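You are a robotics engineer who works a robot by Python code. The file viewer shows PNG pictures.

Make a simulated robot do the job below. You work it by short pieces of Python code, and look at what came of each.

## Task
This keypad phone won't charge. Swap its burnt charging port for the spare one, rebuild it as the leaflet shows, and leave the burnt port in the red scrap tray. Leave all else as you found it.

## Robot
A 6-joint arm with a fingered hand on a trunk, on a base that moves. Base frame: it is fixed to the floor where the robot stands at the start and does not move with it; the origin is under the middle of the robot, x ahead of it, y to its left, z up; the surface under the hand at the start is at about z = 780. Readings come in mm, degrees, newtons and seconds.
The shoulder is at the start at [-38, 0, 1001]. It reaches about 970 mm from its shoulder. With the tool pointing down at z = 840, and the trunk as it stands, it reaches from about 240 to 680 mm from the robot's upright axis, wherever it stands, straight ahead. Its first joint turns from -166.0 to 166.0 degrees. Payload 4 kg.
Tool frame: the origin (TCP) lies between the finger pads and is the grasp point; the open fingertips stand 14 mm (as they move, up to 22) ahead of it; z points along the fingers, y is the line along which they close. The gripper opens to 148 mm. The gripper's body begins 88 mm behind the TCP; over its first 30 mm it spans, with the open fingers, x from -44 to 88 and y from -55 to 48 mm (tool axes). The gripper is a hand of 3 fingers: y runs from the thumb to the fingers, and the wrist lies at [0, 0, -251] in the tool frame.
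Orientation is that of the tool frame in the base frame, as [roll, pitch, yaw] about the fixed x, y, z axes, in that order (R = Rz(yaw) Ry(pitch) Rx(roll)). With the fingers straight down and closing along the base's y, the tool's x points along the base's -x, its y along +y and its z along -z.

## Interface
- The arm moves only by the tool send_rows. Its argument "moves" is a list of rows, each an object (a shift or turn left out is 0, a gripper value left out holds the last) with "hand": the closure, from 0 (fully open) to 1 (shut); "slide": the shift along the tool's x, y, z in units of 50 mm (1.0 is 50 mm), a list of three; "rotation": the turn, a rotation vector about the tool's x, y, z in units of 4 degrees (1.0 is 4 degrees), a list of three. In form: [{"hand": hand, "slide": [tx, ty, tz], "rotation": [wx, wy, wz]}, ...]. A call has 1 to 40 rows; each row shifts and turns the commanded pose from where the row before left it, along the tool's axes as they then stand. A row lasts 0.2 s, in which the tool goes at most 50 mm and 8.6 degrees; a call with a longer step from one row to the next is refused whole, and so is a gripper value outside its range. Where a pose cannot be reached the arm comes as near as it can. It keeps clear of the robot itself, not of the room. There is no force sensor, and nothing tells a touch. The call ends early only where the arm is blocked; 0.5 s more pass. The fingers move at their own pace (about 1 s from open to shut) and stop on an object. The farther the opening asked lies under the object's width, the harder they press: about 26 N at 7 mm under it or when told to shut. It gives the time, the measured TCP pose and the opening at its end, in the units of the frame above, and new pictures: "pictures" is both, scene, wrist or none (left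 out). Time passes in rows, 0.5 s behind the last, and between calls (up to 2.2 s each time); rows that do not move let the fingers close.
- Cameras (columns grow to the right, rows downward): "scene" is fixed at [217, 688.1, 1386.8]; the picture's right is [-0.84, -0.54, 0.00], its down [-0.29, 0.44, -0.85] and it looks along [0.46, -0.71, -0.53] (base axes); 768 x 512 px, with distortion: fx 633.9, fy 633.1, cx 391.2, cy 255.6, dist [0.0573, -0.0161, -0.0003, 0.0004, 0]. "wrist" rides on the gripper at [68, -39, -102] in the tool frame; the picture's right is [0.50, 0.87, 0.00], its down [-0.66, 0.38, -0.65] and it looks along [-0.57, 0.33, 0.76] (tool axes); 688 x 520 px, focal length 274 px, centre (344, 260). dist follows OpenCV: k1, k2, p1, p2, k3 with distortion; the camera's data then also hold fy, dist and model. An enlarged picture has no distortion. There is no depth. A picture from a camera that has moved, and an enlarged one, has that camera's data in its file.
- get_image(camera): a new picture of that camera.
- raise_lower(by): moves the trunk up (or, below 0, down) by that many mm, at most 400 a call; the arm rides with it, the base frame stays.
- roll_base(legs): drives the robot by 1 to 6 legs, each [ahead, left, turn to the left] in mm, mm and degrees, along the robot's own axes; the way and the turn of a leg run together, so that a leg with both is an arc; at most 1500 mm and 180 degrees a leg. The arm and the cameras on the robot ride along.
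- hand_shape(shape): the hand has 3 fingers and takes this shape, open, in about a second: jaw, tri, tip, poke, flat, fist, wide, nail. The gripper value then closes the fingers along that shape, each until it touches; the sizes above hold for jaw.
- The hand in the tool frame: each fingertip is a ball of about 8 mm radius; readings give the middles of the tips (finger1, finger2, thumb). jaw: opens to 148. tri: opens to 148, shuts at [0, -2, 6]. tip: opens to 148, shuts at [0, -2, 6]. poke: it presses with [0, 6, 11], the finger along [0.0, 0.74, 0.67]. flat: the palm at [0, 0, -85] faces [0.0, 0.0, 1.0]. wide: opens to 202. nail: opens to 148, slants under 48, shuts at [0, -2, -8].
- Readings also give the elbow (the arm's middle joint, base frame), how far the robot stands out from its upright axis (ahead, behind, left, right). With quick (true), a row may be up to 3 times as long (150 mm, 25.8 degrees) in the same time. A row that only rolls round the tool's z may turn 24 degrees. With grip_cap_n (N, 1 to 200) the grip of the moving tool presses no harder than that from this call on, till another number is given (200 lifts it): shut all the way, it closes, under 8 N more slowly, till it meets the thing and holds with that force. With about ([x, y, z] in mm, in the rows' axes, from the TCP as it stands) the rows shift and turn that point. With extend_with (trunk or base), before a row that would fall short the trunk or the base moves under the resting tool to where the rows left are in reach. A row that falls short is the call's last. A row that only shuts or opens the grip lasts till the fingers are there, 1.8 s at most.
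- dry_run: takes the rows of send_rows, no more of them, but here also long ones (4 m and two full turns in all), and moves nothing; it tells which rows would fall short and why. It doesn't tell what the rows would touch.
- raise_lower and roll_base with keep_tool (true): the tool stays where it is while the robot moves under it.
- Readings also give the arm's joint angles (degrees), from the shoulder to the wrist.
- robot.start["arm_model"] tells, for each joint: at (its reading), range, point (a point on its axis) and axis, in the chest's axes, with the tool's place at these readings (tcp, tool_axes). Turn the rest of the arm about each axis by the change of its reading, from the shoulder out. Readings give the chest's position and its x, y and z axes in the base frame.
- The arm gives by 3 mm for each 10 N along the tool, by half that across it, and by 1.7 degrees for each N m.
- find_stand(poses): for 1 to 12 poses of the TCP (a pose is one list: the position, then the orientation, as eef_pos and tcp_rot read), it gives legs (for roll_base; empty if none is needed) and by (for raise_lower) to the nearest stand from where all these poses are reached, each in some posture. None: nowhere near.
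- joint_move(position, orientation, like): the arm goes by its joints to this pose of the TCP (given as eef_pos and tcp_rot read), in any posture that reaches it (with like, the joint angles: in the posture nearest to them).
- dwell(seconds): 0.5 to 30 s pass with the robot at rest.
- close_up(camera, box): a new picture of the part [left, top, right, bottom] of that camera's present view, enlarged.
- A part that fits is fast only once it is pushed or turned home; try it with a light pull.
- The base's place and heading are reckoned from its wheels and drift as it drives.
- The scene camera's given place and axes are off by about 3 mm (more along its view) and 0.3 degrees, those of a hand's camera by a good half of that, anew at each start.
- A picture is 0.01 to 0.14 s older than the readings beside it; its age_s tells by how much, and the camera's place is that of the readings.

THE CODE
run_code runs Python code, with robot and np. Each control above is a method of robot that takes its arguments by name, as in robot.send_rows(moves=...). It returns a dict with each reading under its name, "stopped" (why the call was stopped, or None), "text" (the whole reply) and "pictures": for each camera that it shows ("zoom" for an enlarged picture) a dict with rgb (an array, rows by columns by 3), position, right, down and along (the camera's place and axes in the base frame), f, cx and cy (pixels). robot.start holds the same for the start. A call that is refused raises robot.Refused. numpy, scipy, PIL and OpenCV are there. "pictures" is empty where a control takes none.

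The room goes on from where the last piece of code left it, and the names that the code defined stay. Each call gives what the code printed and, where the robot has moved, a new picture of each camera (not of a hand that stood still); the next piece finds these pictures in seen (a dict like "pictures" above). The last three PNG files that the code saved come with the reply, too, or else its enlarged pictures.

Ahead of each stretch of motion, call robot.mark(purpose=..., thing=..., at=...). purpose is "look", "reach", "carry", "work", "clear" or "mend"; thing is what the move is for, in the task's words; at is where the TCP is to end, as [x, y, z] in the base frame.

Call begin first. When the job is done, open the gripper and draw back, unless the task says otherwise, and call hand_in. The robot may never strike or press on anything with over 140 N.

Request:
begin()

```text
The code runs in /workdir/runs/start0.
clock: 0.0
eef_pos: [466.3, -38.9, 984.6]
tcp_rot: [-180.0, 0.1, 179.9]
grip_width: 147.9
shape: jaw
fingertips: [[70.6, 41.2, 5.9], [-71.0, 40.6, 5.5], [0.2, -82.2, 6.9]]
joint angles: [5.0, 10.2, 0.0, 91.5, 1.1, 67.1, -95.3]
elbow: [132.5, -7.3, 1336.2]
trunk travel left (down, up): [-150.0, 167.0]
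robot x, y, heading: [-2.4, -0.6, -0.3]
stands out: [549.0, 316.0, 334.0, 260.0]
chest position: [-66.8, -0.2, 1007.0]
chest axes: [[0.9806, 0.0, -0.196], [0.0, 1.0, 0.0], [0.196, 0.0, 0.9806]]
at 0 s; pictures: scene, wrist
```

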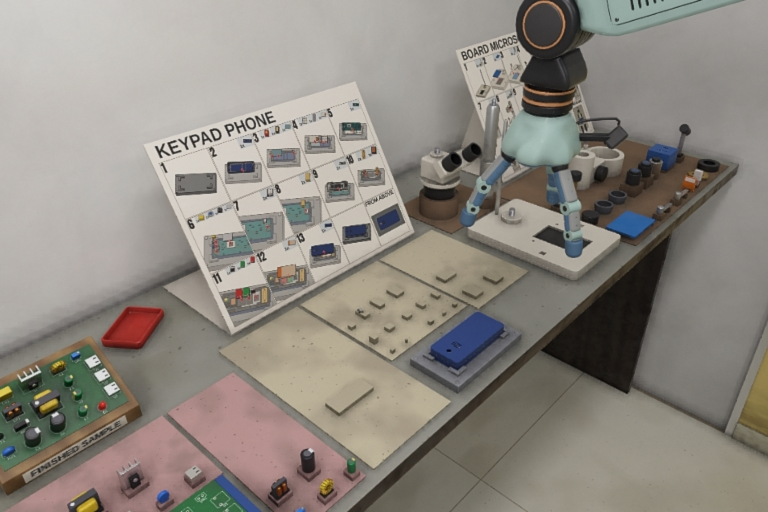

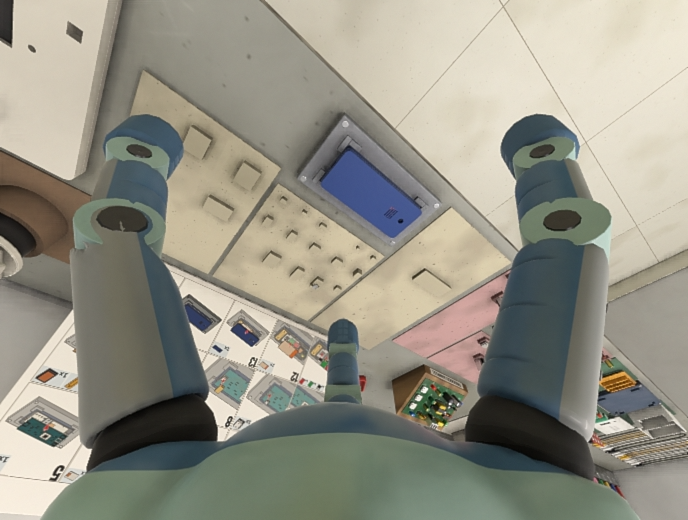

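```python
import numpy as np, cv2
from PIL import Image
print(robot.start.keys())
for k,v in robot.start.items():
    if k!='pictures': print(k,v)
for k,v in robot.start['pictures'].items():
    print(k,{a:b for a,b in v.items() if a!='rgb'})
r=robot.close_up(camera='scene',box=[140,70,430,340])
print(r['text'])
z=r['pictures']['zoom']; print(z['rgb'].shape,{a:b for a,b in z.items() if a!='rgb'})
Image.fromarray(z['rgb']).save('leaf.png')
```

```text
dict_keys(['stopped', 'text', 'clock', 'eef_pos', 'tcp_rot', 'grip_width', 'shape', 'fingertips', 'joint angles', 'elbow', 'trunk travel left (down, up)', 'robot x, y, heading', 'stands out', 'chest position', 'chest axes', 'pictures', 'arm_model'])
stopped None
text clock: 0.0
eef_pos: [466.3, -38.9, 984.6]
tcp_rot: [-180.0, 0.1, 179.9]
grip_width: 147.9
shape: jaw
fingertips: [[70.6, 41.2, 5.9], [-71.0, 40.6, 5.5], [0.2, -82.2, 6.9]]
joint angles: [5.0, 10.2, 0.0, 91.5, 1.1, 67.1, -95.3]
elbow: [132.5, -7.3, 1336.2]
trunk travel left (down, up): [-150.0, 167.0]
robot x, y, heading: [-2.4, -0.6, -0.3]
stands out: [549.0, 316.0, 334.0, 260.0]
chest position: [-66.8, -0.2, 1007.0]
chest axes: [[0.9806, 0.0, -0.196], [0.0, 1.0, 0.0], [0.196, 0.0, 0.9806]]
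clock 0.0
eef_pos [466.3, -38.9, 984.6]
tcp_rot [-180.0, 0.1, 179.9]
grip_width 147.9
shape jaw
fingertips [[70.6, 41.2, 5.9], [-71.0, 40.6, 5.5], [0.2, -82.2, 6.9]]
joint angles [5.0, 10.2, 0.0, 91.5, 1.1, 67.1, -95.3]
elbow [132.5, -7.3, 1336.2]
trunk travel left (down, up) [-150.0, 167.0]
robot x, y, heading [-2.4, -0.6, -0.3]
stands out [549.0, 316.0, 334.0, 260.0]
chest position [-66.8, -0.2, 1007.0]
chest axes [[0.9806, 0.0, -0.196], [0.0, 1.0, 0.0], [0.196, 0.0, 0.9806]]
arm_model {'at': [4.95, 10.16, 0.0, 91.5, 1.05, 67.08, -95.26], 'range': [[-164.0, 164.0], [-84.0, 118.0], [0.0, 0.0], [2.0, 147.0], [-164.0, 164.0], [-115.0, 115.0], [-172.0, 172.0]], 'point': [[30.0, 0.0, -167.5], [30.0, 0.0, 0.0], [49.7, -1.7, 110.6], [133.1, -8.9, 361.8], [248.6, -18.9, 376.7], [477.9, -38.8, 329.2], [491.7, -38.8, 260.6]], 'axis': [[0.0, 0.0, -1.0], [0.0863, 0.9963, 0.0], [0.0, 0.0, 0.0], [0.0863, 0.9963, 0.0], [0.9757, -0.0845, -0.202], [0.09, 0.9958, 0.018], [0.196, 0.0, -0.9806]], 'slides': [False, False, False, False, False, False, False], 'tcp': [527.1, -38.8, 83.4], 'tool_axes': [[-0.9806, 0.0, -0.196], [0.0, 1.0, 0.0], [0.196, 0.0, -0.9806]]}
scene {'position': array([ 217. ,  688.1, 1386.8]), 'right': array([-0.8415, -0.5402,  0.    ]), 'down': array([-0.2852,  0.4442, -0.8493]), 'along': array([ 0.4588, -0.7147, -0.5279]), 'f': 633.9, 'cx': 391.2, 'cy': 255.6, 'fy': 633.1, 'dist': array([ 0.0573, -0.0161, -0.0003,  0.0004,  0.    ]), 'model': 'radial', 'age_s': 0.082}
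wrist {'position': array([ 398.4,  -77.4, 1087.5]), 'right': array([-0.5002,  0.8659, -0.001 ]), 'down': array([0.6543, 0.3787, 0.6546]), 'along': array([ 0.5673,  0.3268, -0.7559]), 'f': 274.2, 'cx': 344.0, 'cy': 260.0, 'age_s': 0.021}
1.90 times; it has an f, cx and cy of its own
(512, 768, 3) {'position': array([ 217. ,  688.1, 1386.8]), 'right': array([-0.8415, -0.5402,  0.    ]), 'down': array([-0.2852,  0.4442, -0.8493]), 'along': array([ 0.4588, -0.7147, -0.5279]), 'f': 1205.3, 'cx': 583.8, 'cy': 351.3, 'age_s': 0.082}
at 0 s; pictures: leaf.png
```

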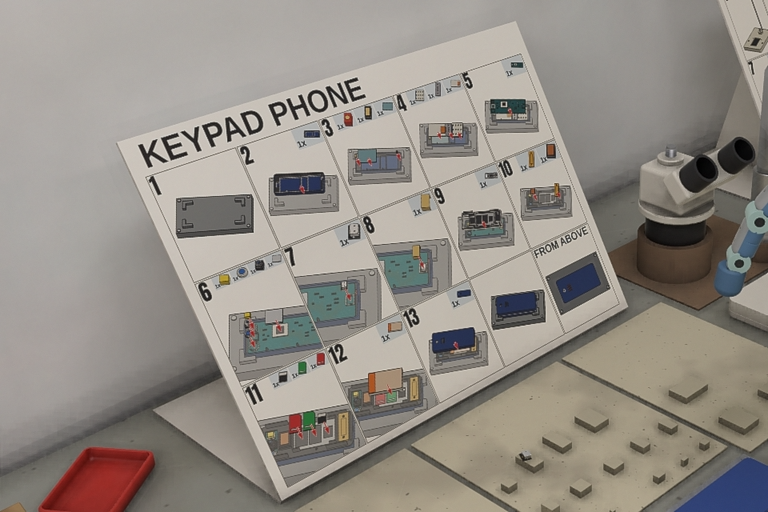

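```python
def zoom(cam,box,name=None):
    r=robot.close_up(camera=cam,box=[int(b) for b in box])
    z=r['pictures']['zoom']
    if name: Image.fromarray(z['rgb']).save(name)
    return z
def zc(cx,cy,name=None,cam='scene',k=6):
    W,H=(768,512) if cam=='scene' else (688,520)
    w=W/k;h=H/k
    return zoom(cam,[cx-w/2,cy-h/2,cx+w/2,cy+h/2],name)
a=zc(220,180,'a.png');b=zc(312,138,'b.png');c=zc(260,232,'c.png')
```

```text
at 0 s; pictures: a.png, b.png, c.png
```

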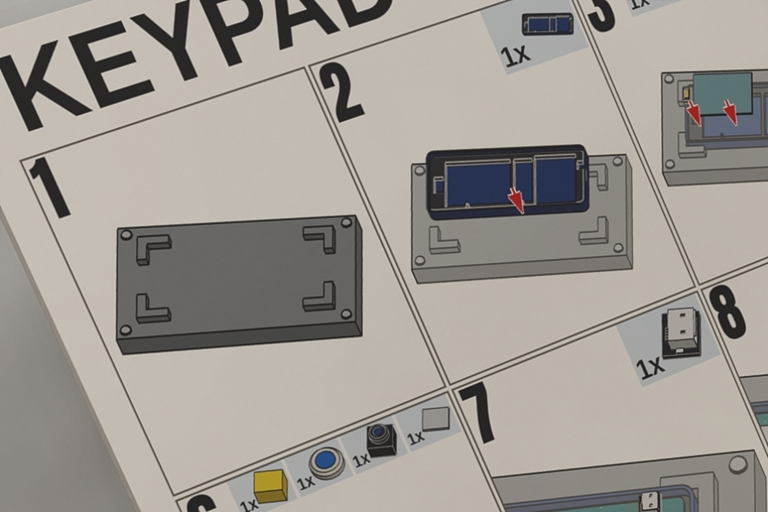

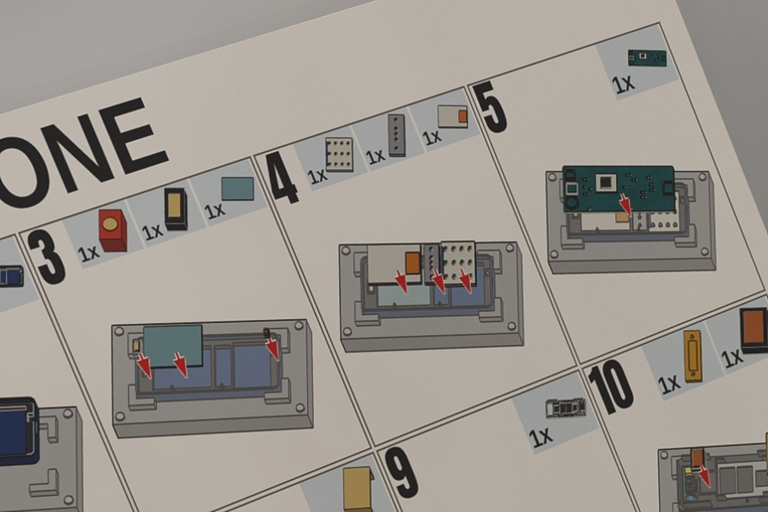

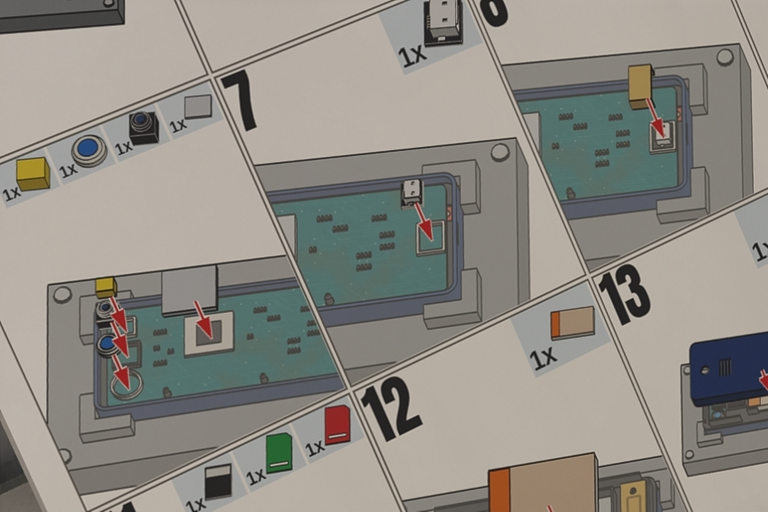

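```python
a=zc(345,185,'a.png');b=zc(265,285,'b.png');c=zc(355,235,'c.png')
```

```text
at 0 s; pictures: a.png, b.png, c.png
```

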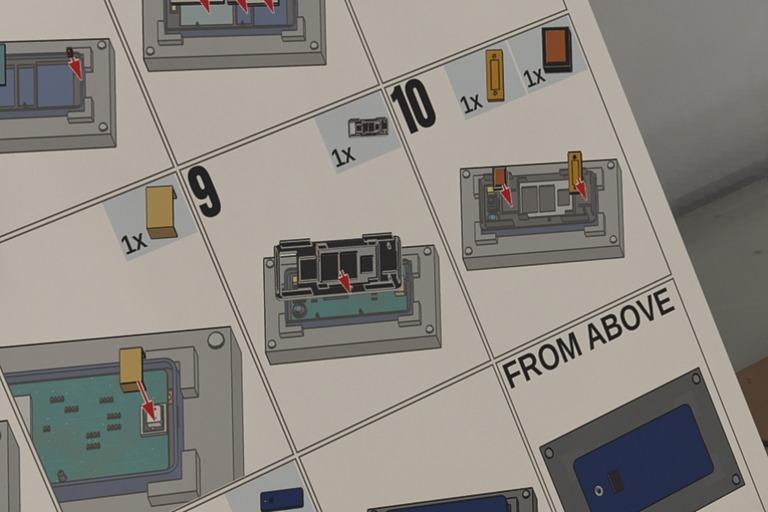

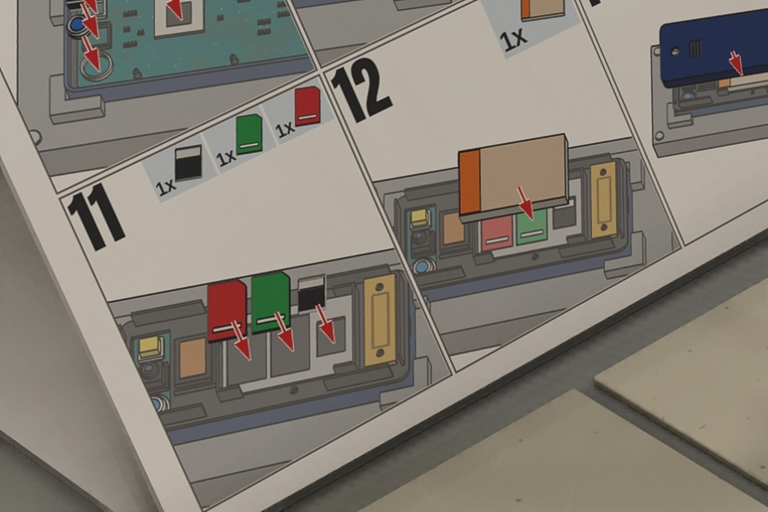

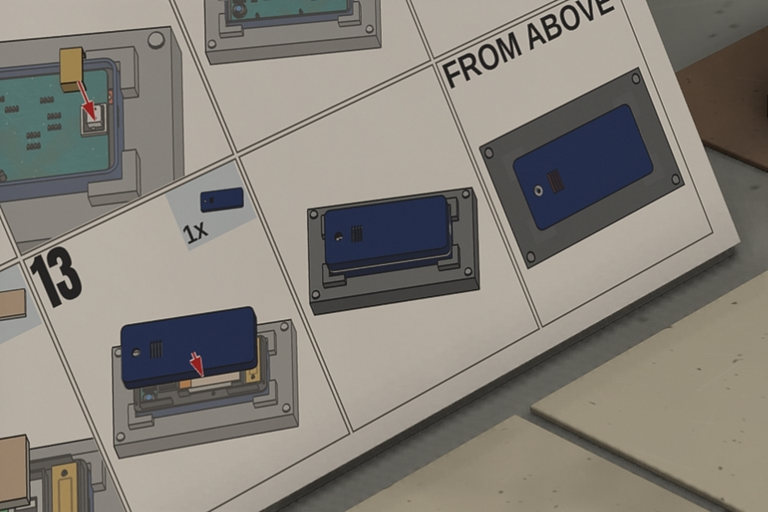

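```python
a=zc(466,345,'a.png');b=zc(385,312,'b.png',k=4.5);c=zc(450,280,'c.png',k=4)
```

```text
at 0 s; pictures: a.png, b.png, c.png
```

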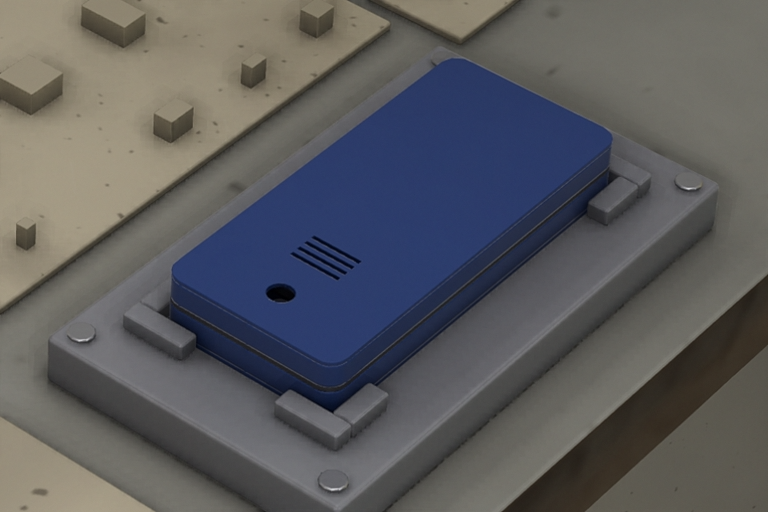

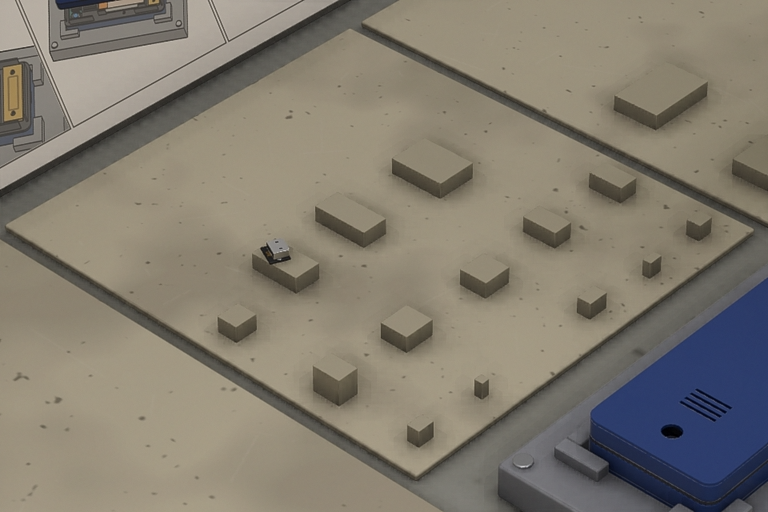

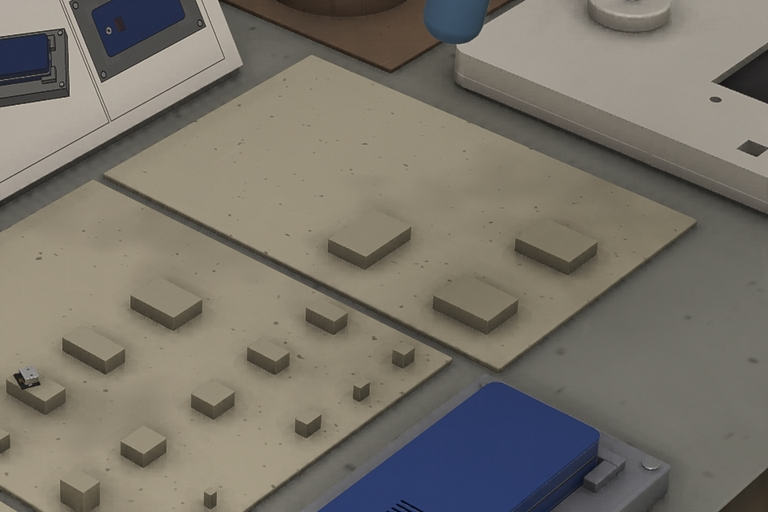

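```python
a=zc(362,312,'a.png',k=12);b=zc(370,180,'b.png',cam='wrist',k=4);c=zc(310,255,'c.png',cam='wrist',k=4)
print({a_:b_ for a_,b_ in a.items() if a_!='rgb'})
print({a_:b_ for a_,b_ in b.items() if a_!='rgb'}, b['rgb'].shape)
```

```text
{'position': array([ 217. ,  688.1, 1386.8]), 'right': array([-0.8415, -0.5402,  0.    ]), 'down': array([-0.2852,  0.4442, -0.8493]), 'along': array([ 0.4588, -0.7147, -0.5279]), 'f': 7543.4, 'cx': 730.9, 'cy': -410.1, 'age_s': 0.082}
{'position': array([ 398.4,  -77.4, 1087.5]), 'right': array([-0.5002,  0.8659, -0.001 ]), 'down': array([0.6543, 0.3787, 0.6546]), 'along': array([ 0.5673,  0.3268, -0.7559]), 'f': 1096.8, 'cx': 240.0, 'cy': 580.0, 'age_s': 0.021} (520, 688, 3)
at 0 s; pictures: a.png, b.png, c.png
```

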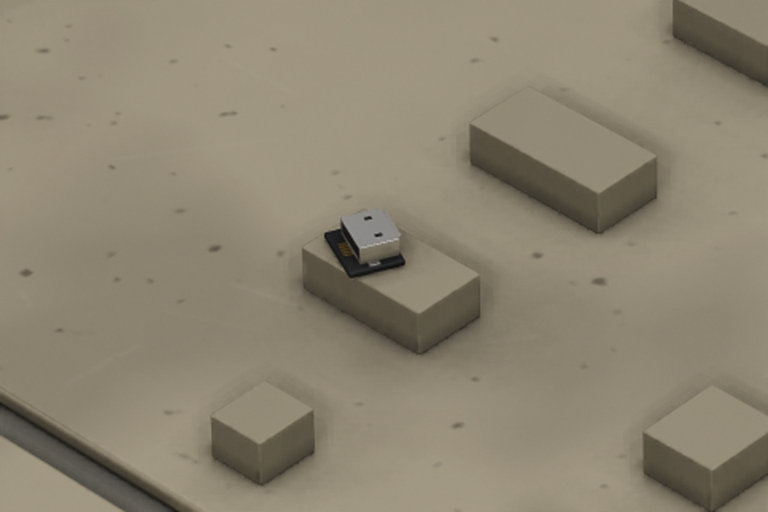

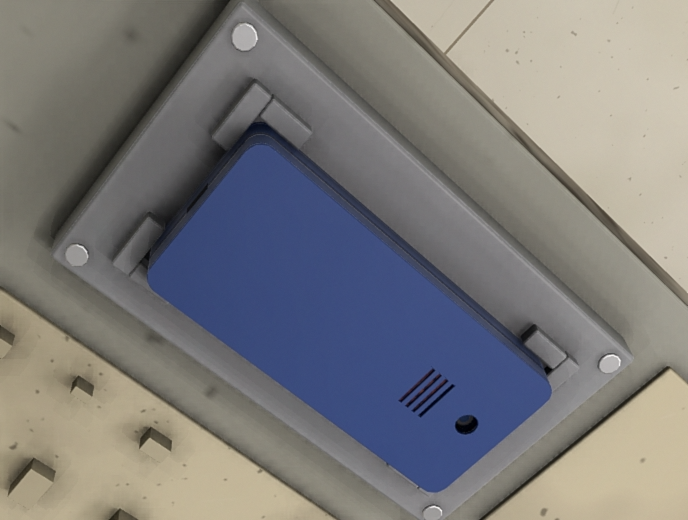

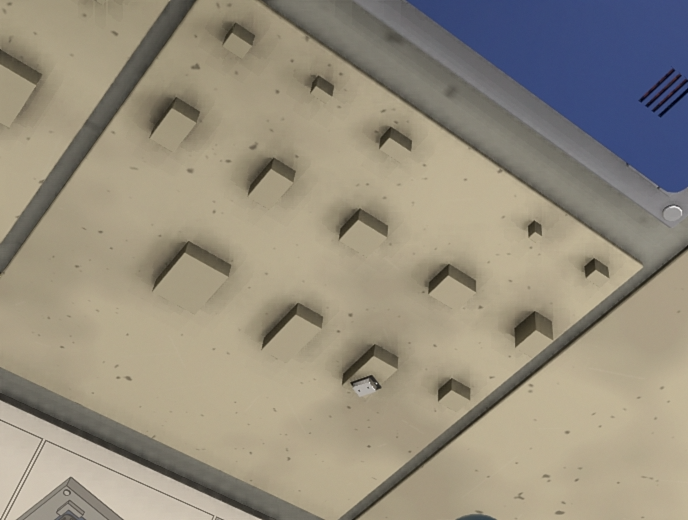

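```python
from scipy.spatial.transform import Rotation as Rot
np.set_printoptions(precision=2,suppress=True,linewidth=150)
def ray(z,u,v):
    if 'dist' in z and z['dist'] is not None:
        K=np.array([[z['f'],0,z['cx']],[0,z.get('fy',z['f']),z['cy']],[0,0,1.]])
        x,y=cv2.undistortPoints(np.array([[[u,v]]],float),K,np.array(z['dist'],float))[0,0]
    else:
        x=(u-z['cx'])/z['f'];y=(v-z['cy'])/z['f']
    d=np.array(z['right'])*x+np.array(z['down'])*y+np.array(z['along'])
    return np.array(z['position'],float),d/np.linalg.norm(d)
def onz(z,u,v,h):
    o,d=ray(z,u,v);return o+d*(h-o[2])/d[2]
def proj(z,P):
    P=np.atleast_2d(np.array(P,float))-z['position']
    w=P@z['along'];x=P@z['right']/w;y=P@z['down']/w
    if 'dist' in z and z['dist'] is not None:
        k1,k2,p1,p2,k3=z['dist'];r2=x*x+y*y;s=1+k1*r2+k2*r2*r2+k3*r2**3
        x,y=x*s+2*p1*x*y+p2*(r2+2*x*x),y*s+p1*(r2+2*y*y)+2*p2*x*y
    return np.stack([z['f']*x+z['cx'],z.get('fy',z['f'])*y+z['cy']],-1)
def tri(*obs):
    A=np.zeros((3,3));b=np.zeros(3);R=[]
    for z,u,v in obs:
        o,d=ray(z,u,v);M=np.eye(3)-np.outer(d,d);A+=M;b+=M@o;R.append((o,M))
    p=np.linalg.solve(A,b)
    return p,np.array([np.linalg.norm(M@(p-o)) for o,M in R])
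sP=zc(466,345);wP=b;wM=c;sM=zc(385,312,k=4.5);sSp=a
for n,s,w in [('scr near -y',(688,181),(244,37)),('scr near +y',(333,480),(610,363)),('scr far +y',(81,332),(432,513)),('camhole',(280,293),(466,424))]:
    print(n,*tri((sP,*s),(wP,*w)))
print('port',*tri((sSp,371,227),(wM,367,387)))
print('mat corner',*tri((sM,416,476),(wM,641,264)))
def ortho(z,c,h,half,ppm=8,name=None):
    # picture up = +x, picture left = +y
    hx,hy=half if hasattr(half,'__len__') else (half,half)
    xs=c[0]+hx-np.arange(int(2*hx*ppm))/ppm;ys=c[1]+hy-np.arange(int(2*hy*ppm))/ppm
    X,Y=np.meshgrid(xs,ys,indexing='ij')
    uv=proj(z,np.stack([X.ravel(),Y.ravel(),np.full(X.size,h)],-1)).reshape(*X.shape,2).astype(np.float32)
    im=cv2.remap(z['rgb'],uv[...,0],uv[...,1],cv2.INTER_CUBIC)
    if name:Image.fromarray(im).save(name)
    return im
```

```text
scr near -y [463.16 -38.5  790.65] [1.61 1.61]
scr near +y [487.1  104.19 791.21] [1.27 1.27]
scr far +y [560.41  91.56 791.34] [1.4 1.4]
camhole [519.31  71.1  807.4 ] [1.39 1.39]
port [689.88  40.13 790.94] [0.79 0.79]
mat corner [592.61 103.34 778.28] [1.19 1.19]
at 0 s; pictures: 015_zoom.png, 016_zoom.png
```

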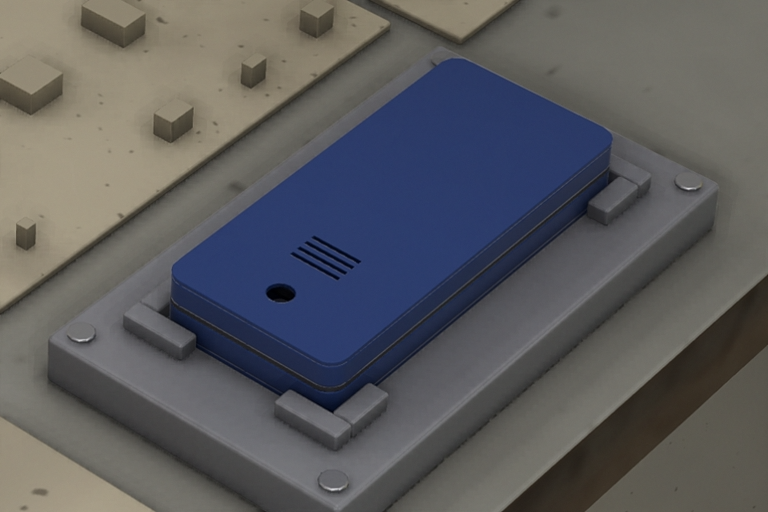

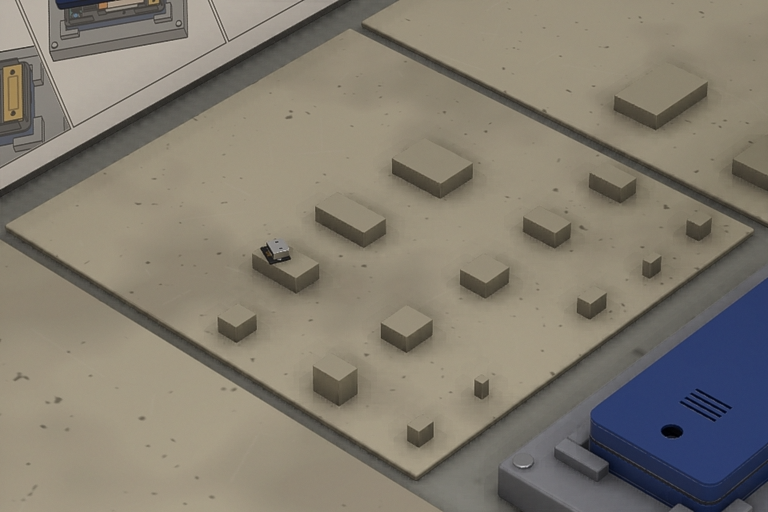

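```python
S0=robot.start['pictures']['scene'];W0=robot.start['pictures']['wrist']
def grid(im,c,half,ppm,step):
    hx,hy=half if hasattr(half,'__len__') else (half,half)
    im=im.copy()
    for x in np.arange(np.ceil((c[0]-hx)/step)*step,c[0]+hx,step):
        r=int(round((c[0]+hx-x)*ppm));cv2.line(im,(0,r),(8,r),(255,255,0),1);cv2.putText(im,'%g'%x,(10,r+4),0,.4,(255,255,0),1)
        for y in np.arange(np.ceil((c[1]-hy)/step)*step,c[1]+hy,step):
            q=int(round((c[1]+hy-y)*ppm));cv2.drawMarker(im,(q,r),(255,0,0),cv2.MARKER_CROSS,5,1)
    for y in np.arange(np.ceil((c[1]-hy)/step)*step,c[1]+hy,step):
        q=int(round((c[1]+hy-y)*ppm));cv2.putText(im,'%g'%y,(q-10,12),0,.4,(255,255,0),1)
    return im
im=ortho(S0,(680,130),778,(300,420),1.2);Image.fromarray(grid(im,(680,130),(300,420),1.2,50)).save('a.png')
im=ortho(wP,(512,26),807.4,(60,90),5);Image.fromarray(grid(im,(512,26),(60,90),5,10)).save('b.png')
im=ortho(sP,(512,26),807.4,(60,90),5);Image.fromarray(grid(im,(512,26),(60,90),5,10)).save('c.png')
```

```text
at 0 s; pictures: a.png, b.png, c.png
```

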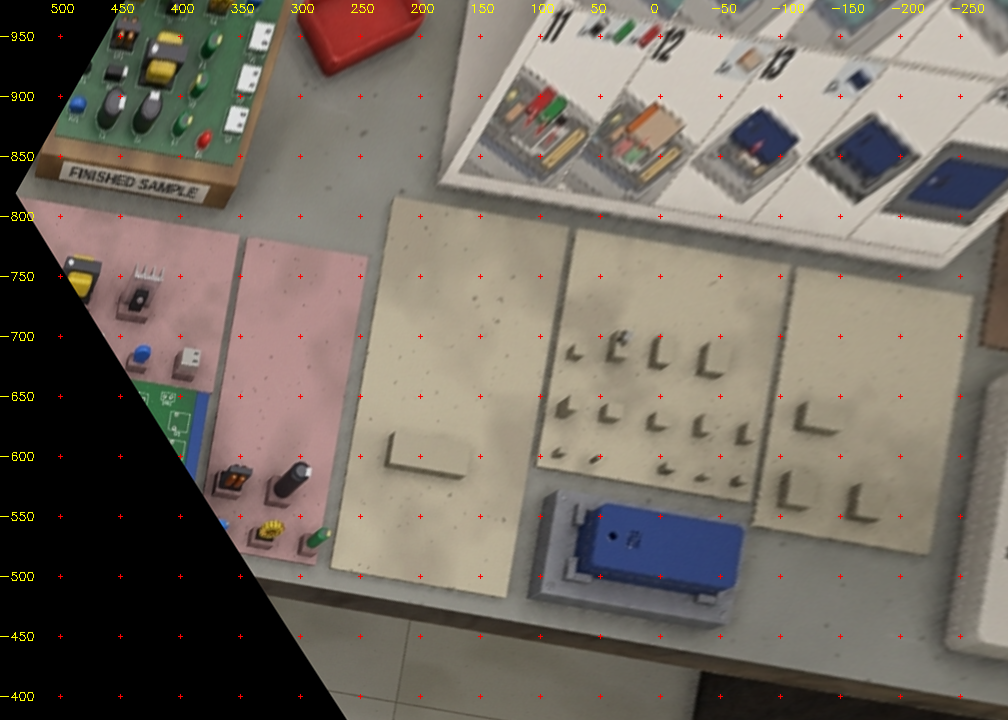

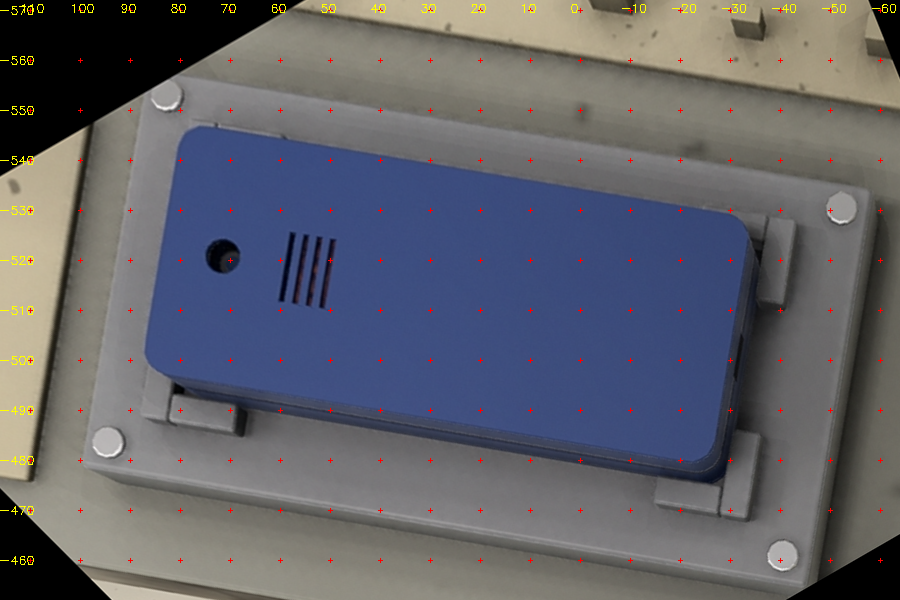

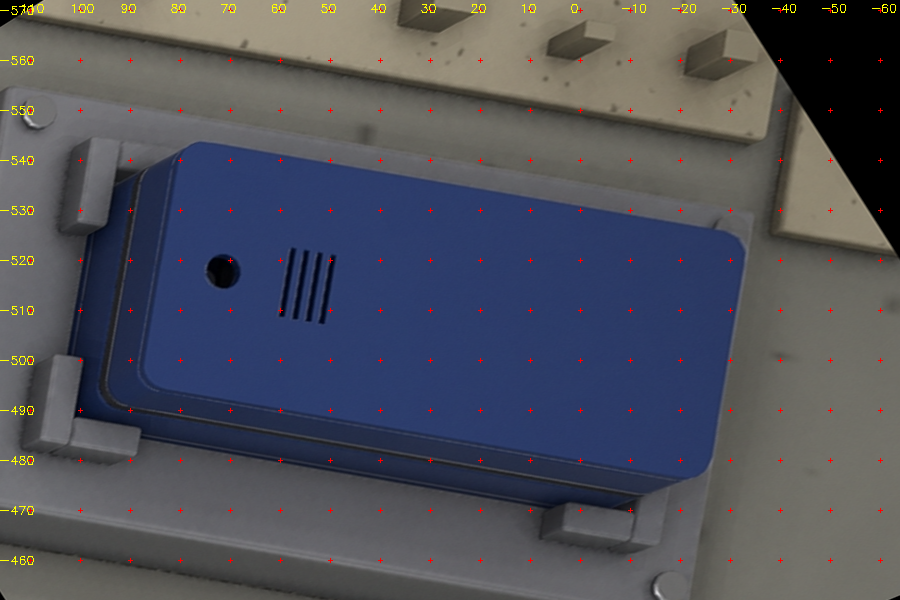

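```python
zt=zc(135,327,'a.png',k=6)
for p in [(0,0)]:
    pass
print([onz(S0,u,v,790) for u,v in [(130,307),(164,308),(138,346),(101,345)]])
for poses in ([[512,26,800,180,0,180]],[[690,40,795,180,0,180]],[[960,260,820,180,0,180]],[[512,26,800,180,0,180],[690,40,795,180,0,180],[960,260,820,180,0,180]],[[512,26,800,180,0,180],[690,40,795,180,0,180],[930,255,820,180,-30,195]]):
    try:
        r=robot.find_stand(poses=poses);print(poses,r['text'])
    except Exception as e: print(e)
```

```text
[array([997.21, 229.39, 790.  ]), array([950.74, 202.98, 790.  ]), array([909.05, 284.78, 790.  ]), array([955.36, 311.33, 790.  ])]
[[512, 26, 800, 180, 0, 180]] legs: []
by: 0.0
[[690, 40, 795, 180, 0, 180]] legs: [[150.0, 0.0, 0.0]]
by: 0.0
[[960, 260, 820, 180, 0, 180]] legs: [[450.0, 0.0, 0.0]]
by: -100.0
[[512, 26, 800, 180, 0, 180], [690, 40, 795, 180, 0, 180], [960, 260, 820, 180, 0, 180]] legs: [[450.0, 525.0, 0.0]]
by: 0.0
[[512, 26, 800, 180, 0, 180], [690, 40, 795, 180, 0, 180], [930, 255, 820, 180, -30, 195]] legs: [[450.0, 525.0, 0.0]]
by: 0.0
at 0 s; pictures: scene, wrist, a.png
```

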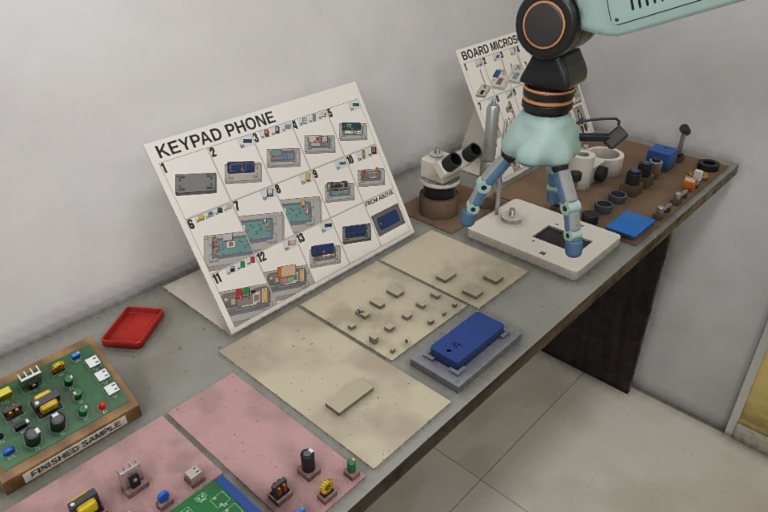

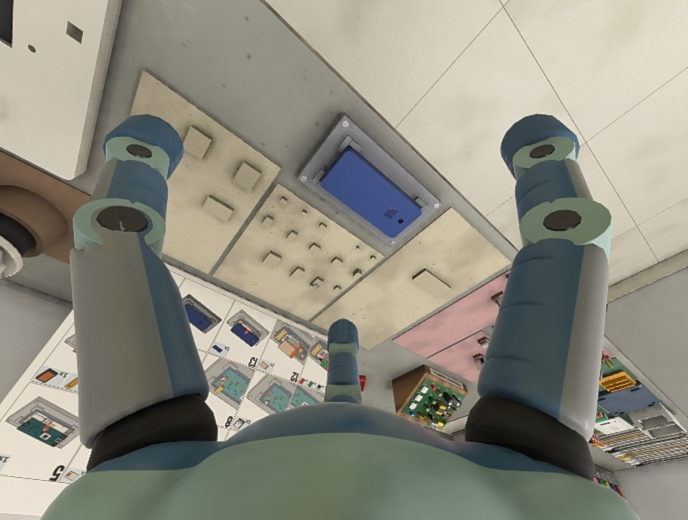

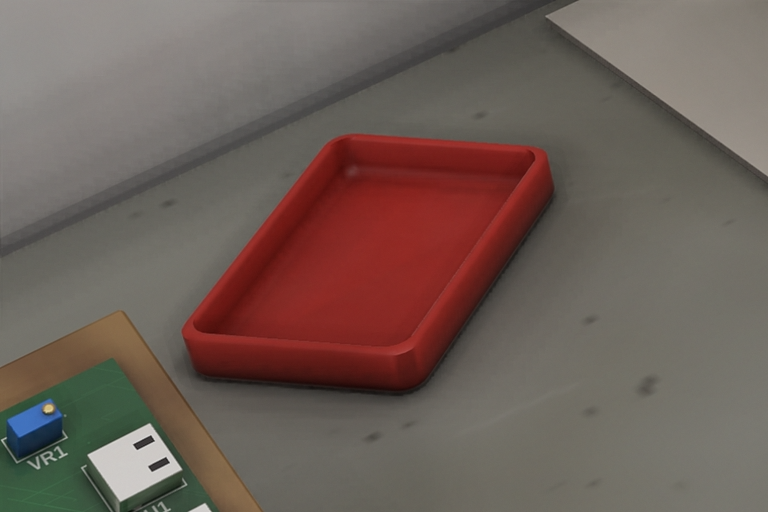

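```python
zc(520,200,'a.png',k=4)
zc(575,240,'b.png',k=12)
print('leg',onz(S0,632,392,0),onz(S0,545,350,0))
def pose6(p,R): return list(map(float,p))+list(map(float,Rot.from_matrix(R).as_euler('xyz',degrees=True)))
def Rdown(ydir_deg):
    a=np.radians(ydir_deg);y=np.array([np.cos(a),np.sin(a),0]);z=np.array([0,0,-1.]);return np.stack([np.cross(y,z),y,z],1)
def tilt(R,axis,deg): return Rot.from_rotvec(np.array(axis,float)/np.linalg.norm(axis)*np.radians(deg)).as_matrix()@R
for b in [(200,120),(220,130),(240,150)]:
    B=np.array([*b,0.])
    for t in (10,15,20,25,30):
        P=[pose6(np.array([512,26,800])-B,Rdown(-9)),pose6(np.array([503,-25,795])-B,Rdown(-9)),pose6(np.array([503,-25,900])-B,Rdown(-9)),pose6(np.array([940,272,795])-B,tilt(Rdown(5),(0.2,-1,0),t)),pose6(np.array([900,265,860])-B,tilt(Rdown(5),(0.2,-1,0),t))]
        r=robot.find_stand(poses=P);print(b,t,r['text'].replace('\n',' '))
```

```text
leg [ 376.66 -921.59    0.  ] [ 669.22 -964.26    0.  ]
(200, 120) 10 legs: [[150.0, 150.0, 0.0]] by: 0.0
(200, 120) 15 legs: [[150.0, 150.0, 0.0]] by: 0.0
(200, 120) 20 legs: [[150.0, 150.0, 0.0]] by: 0.0
(200, 120) 25 legs: [[75.0, 75.0, 0.0]] by: 0.0
(200, 120) 30 legs: [[75.0, 75.0, 0.0]] by: 0.0
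(220, 130) 10 legs: [[150.0, 150.0, 0.0]] by: 0.0
(220, 130) 15 legs: [[150.0, 150.0, 0.0]] by: 0.0
(220, 130) 20 legs: [[75.0, 75.0, 0.0]] by: 0.0
(220, 130) 25 legs: [[75.0, 75.0, 0.0]] by: 0.0
(220, 130) 30 legs: [[75.0, 0.0, 0.0]] by: 0.0
(240, 150) 10 legs: [[150.0, 150.0, 0.0]] by: 0.0
(240, 150) 15 legs: [[75.0, 75.0, 0.0]] by: 0.0
(240, 150) 20 legs: [[75.0, 75.0, 0.0]] by: 0.0
(240, 150) 25 legs: [[75.0, 75.0, 0.0]] by: 0.0
(240, 150) 30 legs: [[75.0, 75.0, 0.0]] by: 0.0
at 0 s; pictures: scene, wrist, a.png, b.png
```

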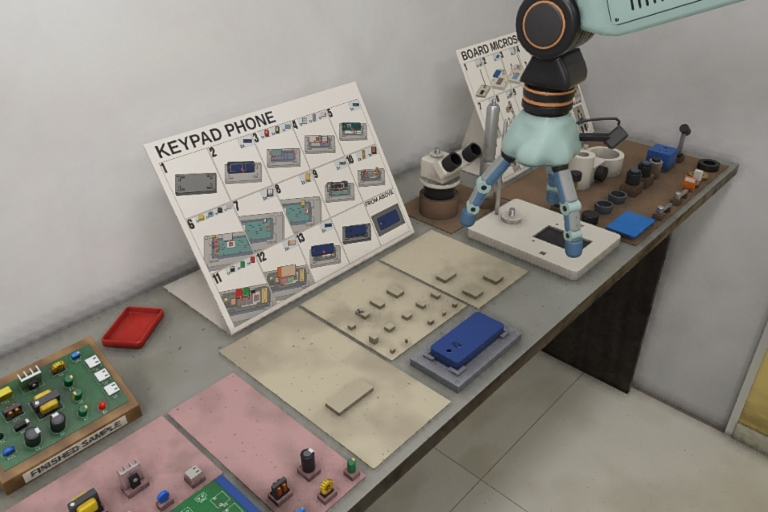

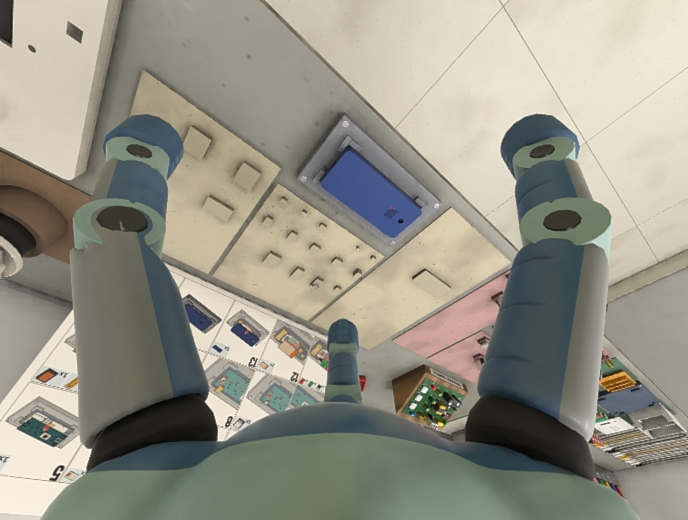

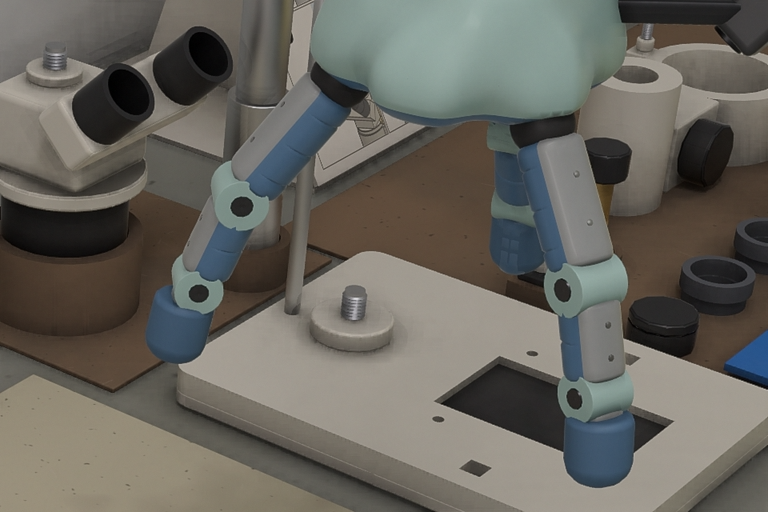

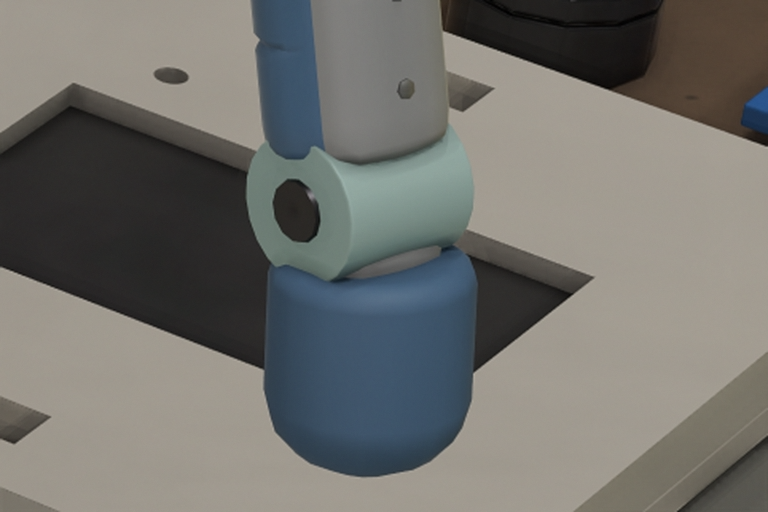

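```python
from scipy.optimize import least_squares
AM=robot.start['arm_model']
def fk(q,cp,ca):
    T=np.eye(4)
    for i in range(7):
        ax=np.array(AM['axis'][i],float)
        if np.linalg.norm(ax)<.5: continue
        ax/=np.linalg.norm(ax);p=np.array(AM['point'][i]);R=Rot.from_rotvec(ax*np.radians(q[i]-AM['at'][i])).as_matrix()
        M=np.eye(4);M[:3,:3]=R;M[:3,3]=p-R@p;T=T@M
    E=np.eye(4);E[:3,:3]=np.array(AM['tool_axes']).T;E[:3,3]=AM['tcp']
    C=np.eye(4);C[:3,:3]=np.array(ca).T;C[:3,3]=cp
    return C@T@E
cp0=np.array(robot.start['chest position']);ca0=robot.start['chest axes'];q0=np.array(robot.start['joint angles'])
print(fk(q0,cp0,ca0))
idx=[0,1,3,4,5,6];rg=np.array(AM['range'])[idx]
def ik(p,R,cp,ca,qi=None):
    qi=q0 if qi is None else qi
    def f(x):
        q=np.zeros(7);q[idx]=x;T=fk(q,cp,ca)
        return np.r_[T[:3,3]-p,Rot.from_matrix(T[:3,:3]@R.T).as_rotvec()*200]
    s=least_squares(f,np.clip(np.array(qi)[idx],rg[:,0]+.1,rg[:,1]-.1),bounds=(rg[:,0],rg[:,1]));q=np.zeros(7);q[idx]=s.x
    return q,np.linalg.norm(s.fun)
for b in [(200,120),(220,130),(240,150),(250,180)]:
    cp=cp0+[*b,0];print(b)
    for n,p,R in [('ph',[512,26,800],Rdown(-9)),('port',[503,-25,795],Rdown(-9)),('port hi',[503,-25,900],Rdown(-9)),('mat',[560,190,790],Rdown(-9))]+[('tray%d'%t,[940,272,795],tilt(Rdown(5),(0.15,-1,0),t)) for t in (20,25,30,35,40,45)]:
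        q,e=ik(np.array(p,float),R,cp,ca0);print('  ',n,q,round(e,1))
```

```text
[[ -1.     0.    -0.   466.31]
 [  0.     1.     0.   -39.23]
 [  0.     0.    -1.   985.12]
 [  0.     0.     0.     1.  ]]
(200, 120)
   ph [ 15.74   9.59   0.   131.67   6.5   28.   -12.19] 0.0
   port [ 24.01  11.64   0.   130.3    9.76  28.06 -23.23] 0.0
   port hi [ 25.44  -1.32   0.   125.34   6.72  45.95 -20.69] 0.0
   mat [-10.41  14.82   0.   124.11  -4.06  30.01  22.73] 0.0
   tray20 [-11.7   58.82   0.    36.91  -3.93  53.25   7.88] 0.0
   tray25 [-11.76  53.62   0.    49.09  -5.07  41.31   9.11] 0.0
   tray30 [-11.81  50.25   0.    57.88  -6.86  30.96  10.92] 0.0
   tray35 [-11.86  47.91   0.    64.92 -10.11  21.38  14.18] 0.0
   tray40 [-11.9   46.36   0.    70.74 -17.95  12.38  22.01] 0.0
   tray45 [-11.92  45.47   0.    75.6  -53.96   4.79  58.  ] 0.0
(220, 130)
   ph [ 18.33   8.13   0.   134.64   7.88  26.71 -16.05] 0.0
   port [ 26.88  10.52   0.   132.87  11.27  26.95 -27.5 ] 0.0
   port hi [ 28.52  -2.92   0.   127.8    7.55  45.41 -24.37] 0.0
   mat [ -9.43  12.73   0.   128.14  -3.92  28.03  21.71] 0.0
   tray20 [-11.2   52.65   0.    49.62  -3.97  46.7    7.82] 0.0
   tray25 [-11.25  48.97   0.    58.67  -5.14  36.36   9.02] 0.0
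   tray30 [-11.29  46.33   0.    66.    -7.08  26.73  10.96] 0.0
   tray35 [-11.32  44.46   0.    72.15 -10.94  17.57  14.82] 0.0
   tray40 [-11.35  43.24   0.    77.39 -22.27   8.9   26.13] 0.0
   tray45 [-11.37  42.62   0.    81.81  80.87  -3.47 -77.03] 0.0
(240, 150)
   ph [ 22.86   7.24   0.   136.8   10.05  25.87 -22.52] 0.0
   port [ 31.45  10.15   0.   134.36  13.28  26.43 -33.88] 0.0
   port hi [ 33.39  -3.57   0.   129.22   8.74  45.21 -30.05] 0.0
   mat [ -6.69  10.53   0.   132.28  -2.98  25.99  18.24] 0.0
   tray20 [-9.79 47.68  0.   59.75 -3.27 41.46  6.34] 0.0
   tray25 [-9.8  44.78  0.   67.25 -4.15 31.88  7.23] 0.0
   tray30 [-9.8  42.62  0.   73.64 -5.71 22.68  8.79] 0.0
   tray35 [-9.8  41.1   0.   79.16 -9.23 13.75 12.3 ] 0.0
   tray40 [ -9.79  40.15   0.    83.94 -24.41   5.2   27.44] 0.0
   tray45 [ -9.77  39.75   0.    88.04  27.89  -4.48 -24.89] 0.0
(250, 180)
   ph [ 28.45   8.03   0.   136.2   12.16  26.31 -29.91] 0.0
   port [ 36.58  11.44   0.   132.95  14.77  27.26 -40.23] 0.0
   port hi [ 38.72  -1.96   0.   127.88   9.87  45.65 -36.11] 0.0
   mat [ -1.75   9.33   0.   134.48  -0.81  24.9   11.46] 0.0
   tray20 [-7.25 45.03  0.   65.05 -1.36 38.72  2.78] 0.0
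   tray25 [-7.19 42.44  0.   71.93 -1.32 29.42  2.74] 0.0
   tray30 [-7.11 40.5   0.   77.91 -1.23 20.38  2.64] 0.0
   tray35 [-7.04 39.15  0.   83.14 -0.96 11.51  2.35] 0.0
   tray40 [-6.95 38.35  0.   87.69  1.22  2.76  0.13] 0.0
   tray45 [-6.87 38.07  0.   91.63 -3.13 -5.9   4.43] 0.0
at 0 s; pictures: none, as the robot has not moved
```

```python
print(ik(np.array([466.3,-38.9,984.6]),Rdown(90),cp0+[210,120,0],ca0))
def PR(r): return np.array(r['eef_pos'],float),Rot.from_euler('xyz',r['tcp_rot'],degrees=True).as_matrix()
robot.mark(purpose='reach',thing='keypad phone (a stand that reaches phone, spare port and scrap tray)',at=[466,-39,985])
r=robot.roll_base(legs=[[210,120,0]],keep_tool=True)
print(r['text']);last=r
```

```text
(array([  33.24,  -13.03,    0.  ,  123.66,    7.12,   60.07, -126.29]), np.float64(1.3928366078930364e-13))
clock: 5.5
eef_pos: [467.1, -36.5, 985.6]
tcp_rot: [-179.9, 0.0, -179.9]
grip_width: 147.9
shape: jaw
fingertips: [[70.6, 41.2, 5.9], [-71.0, 40.6, 5.5], [0.2, -82.2, 6.9]]
joint angles: [33.2, -13.2, 0.0, 123.6, 7.1, 60.3, -126.3]
elbow: [202.4, 147.9, 1375.4]
trunk travel left (down, up): [-150.0, 167.0]
robot x, y, heading: [208.7, 121.1, 0.4]
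stands out: [338.0, 316.0, 334.0, 260.0]
chest position: [142.0, 120.4, 1007.6]
chest axes: [[0.9806, 0.0035, -0.1959], [-0.0036, 1.0, 0.0], [0.1959, 0.0007, 0.9806]]
at 5 s; pictures: scene, wrist
```

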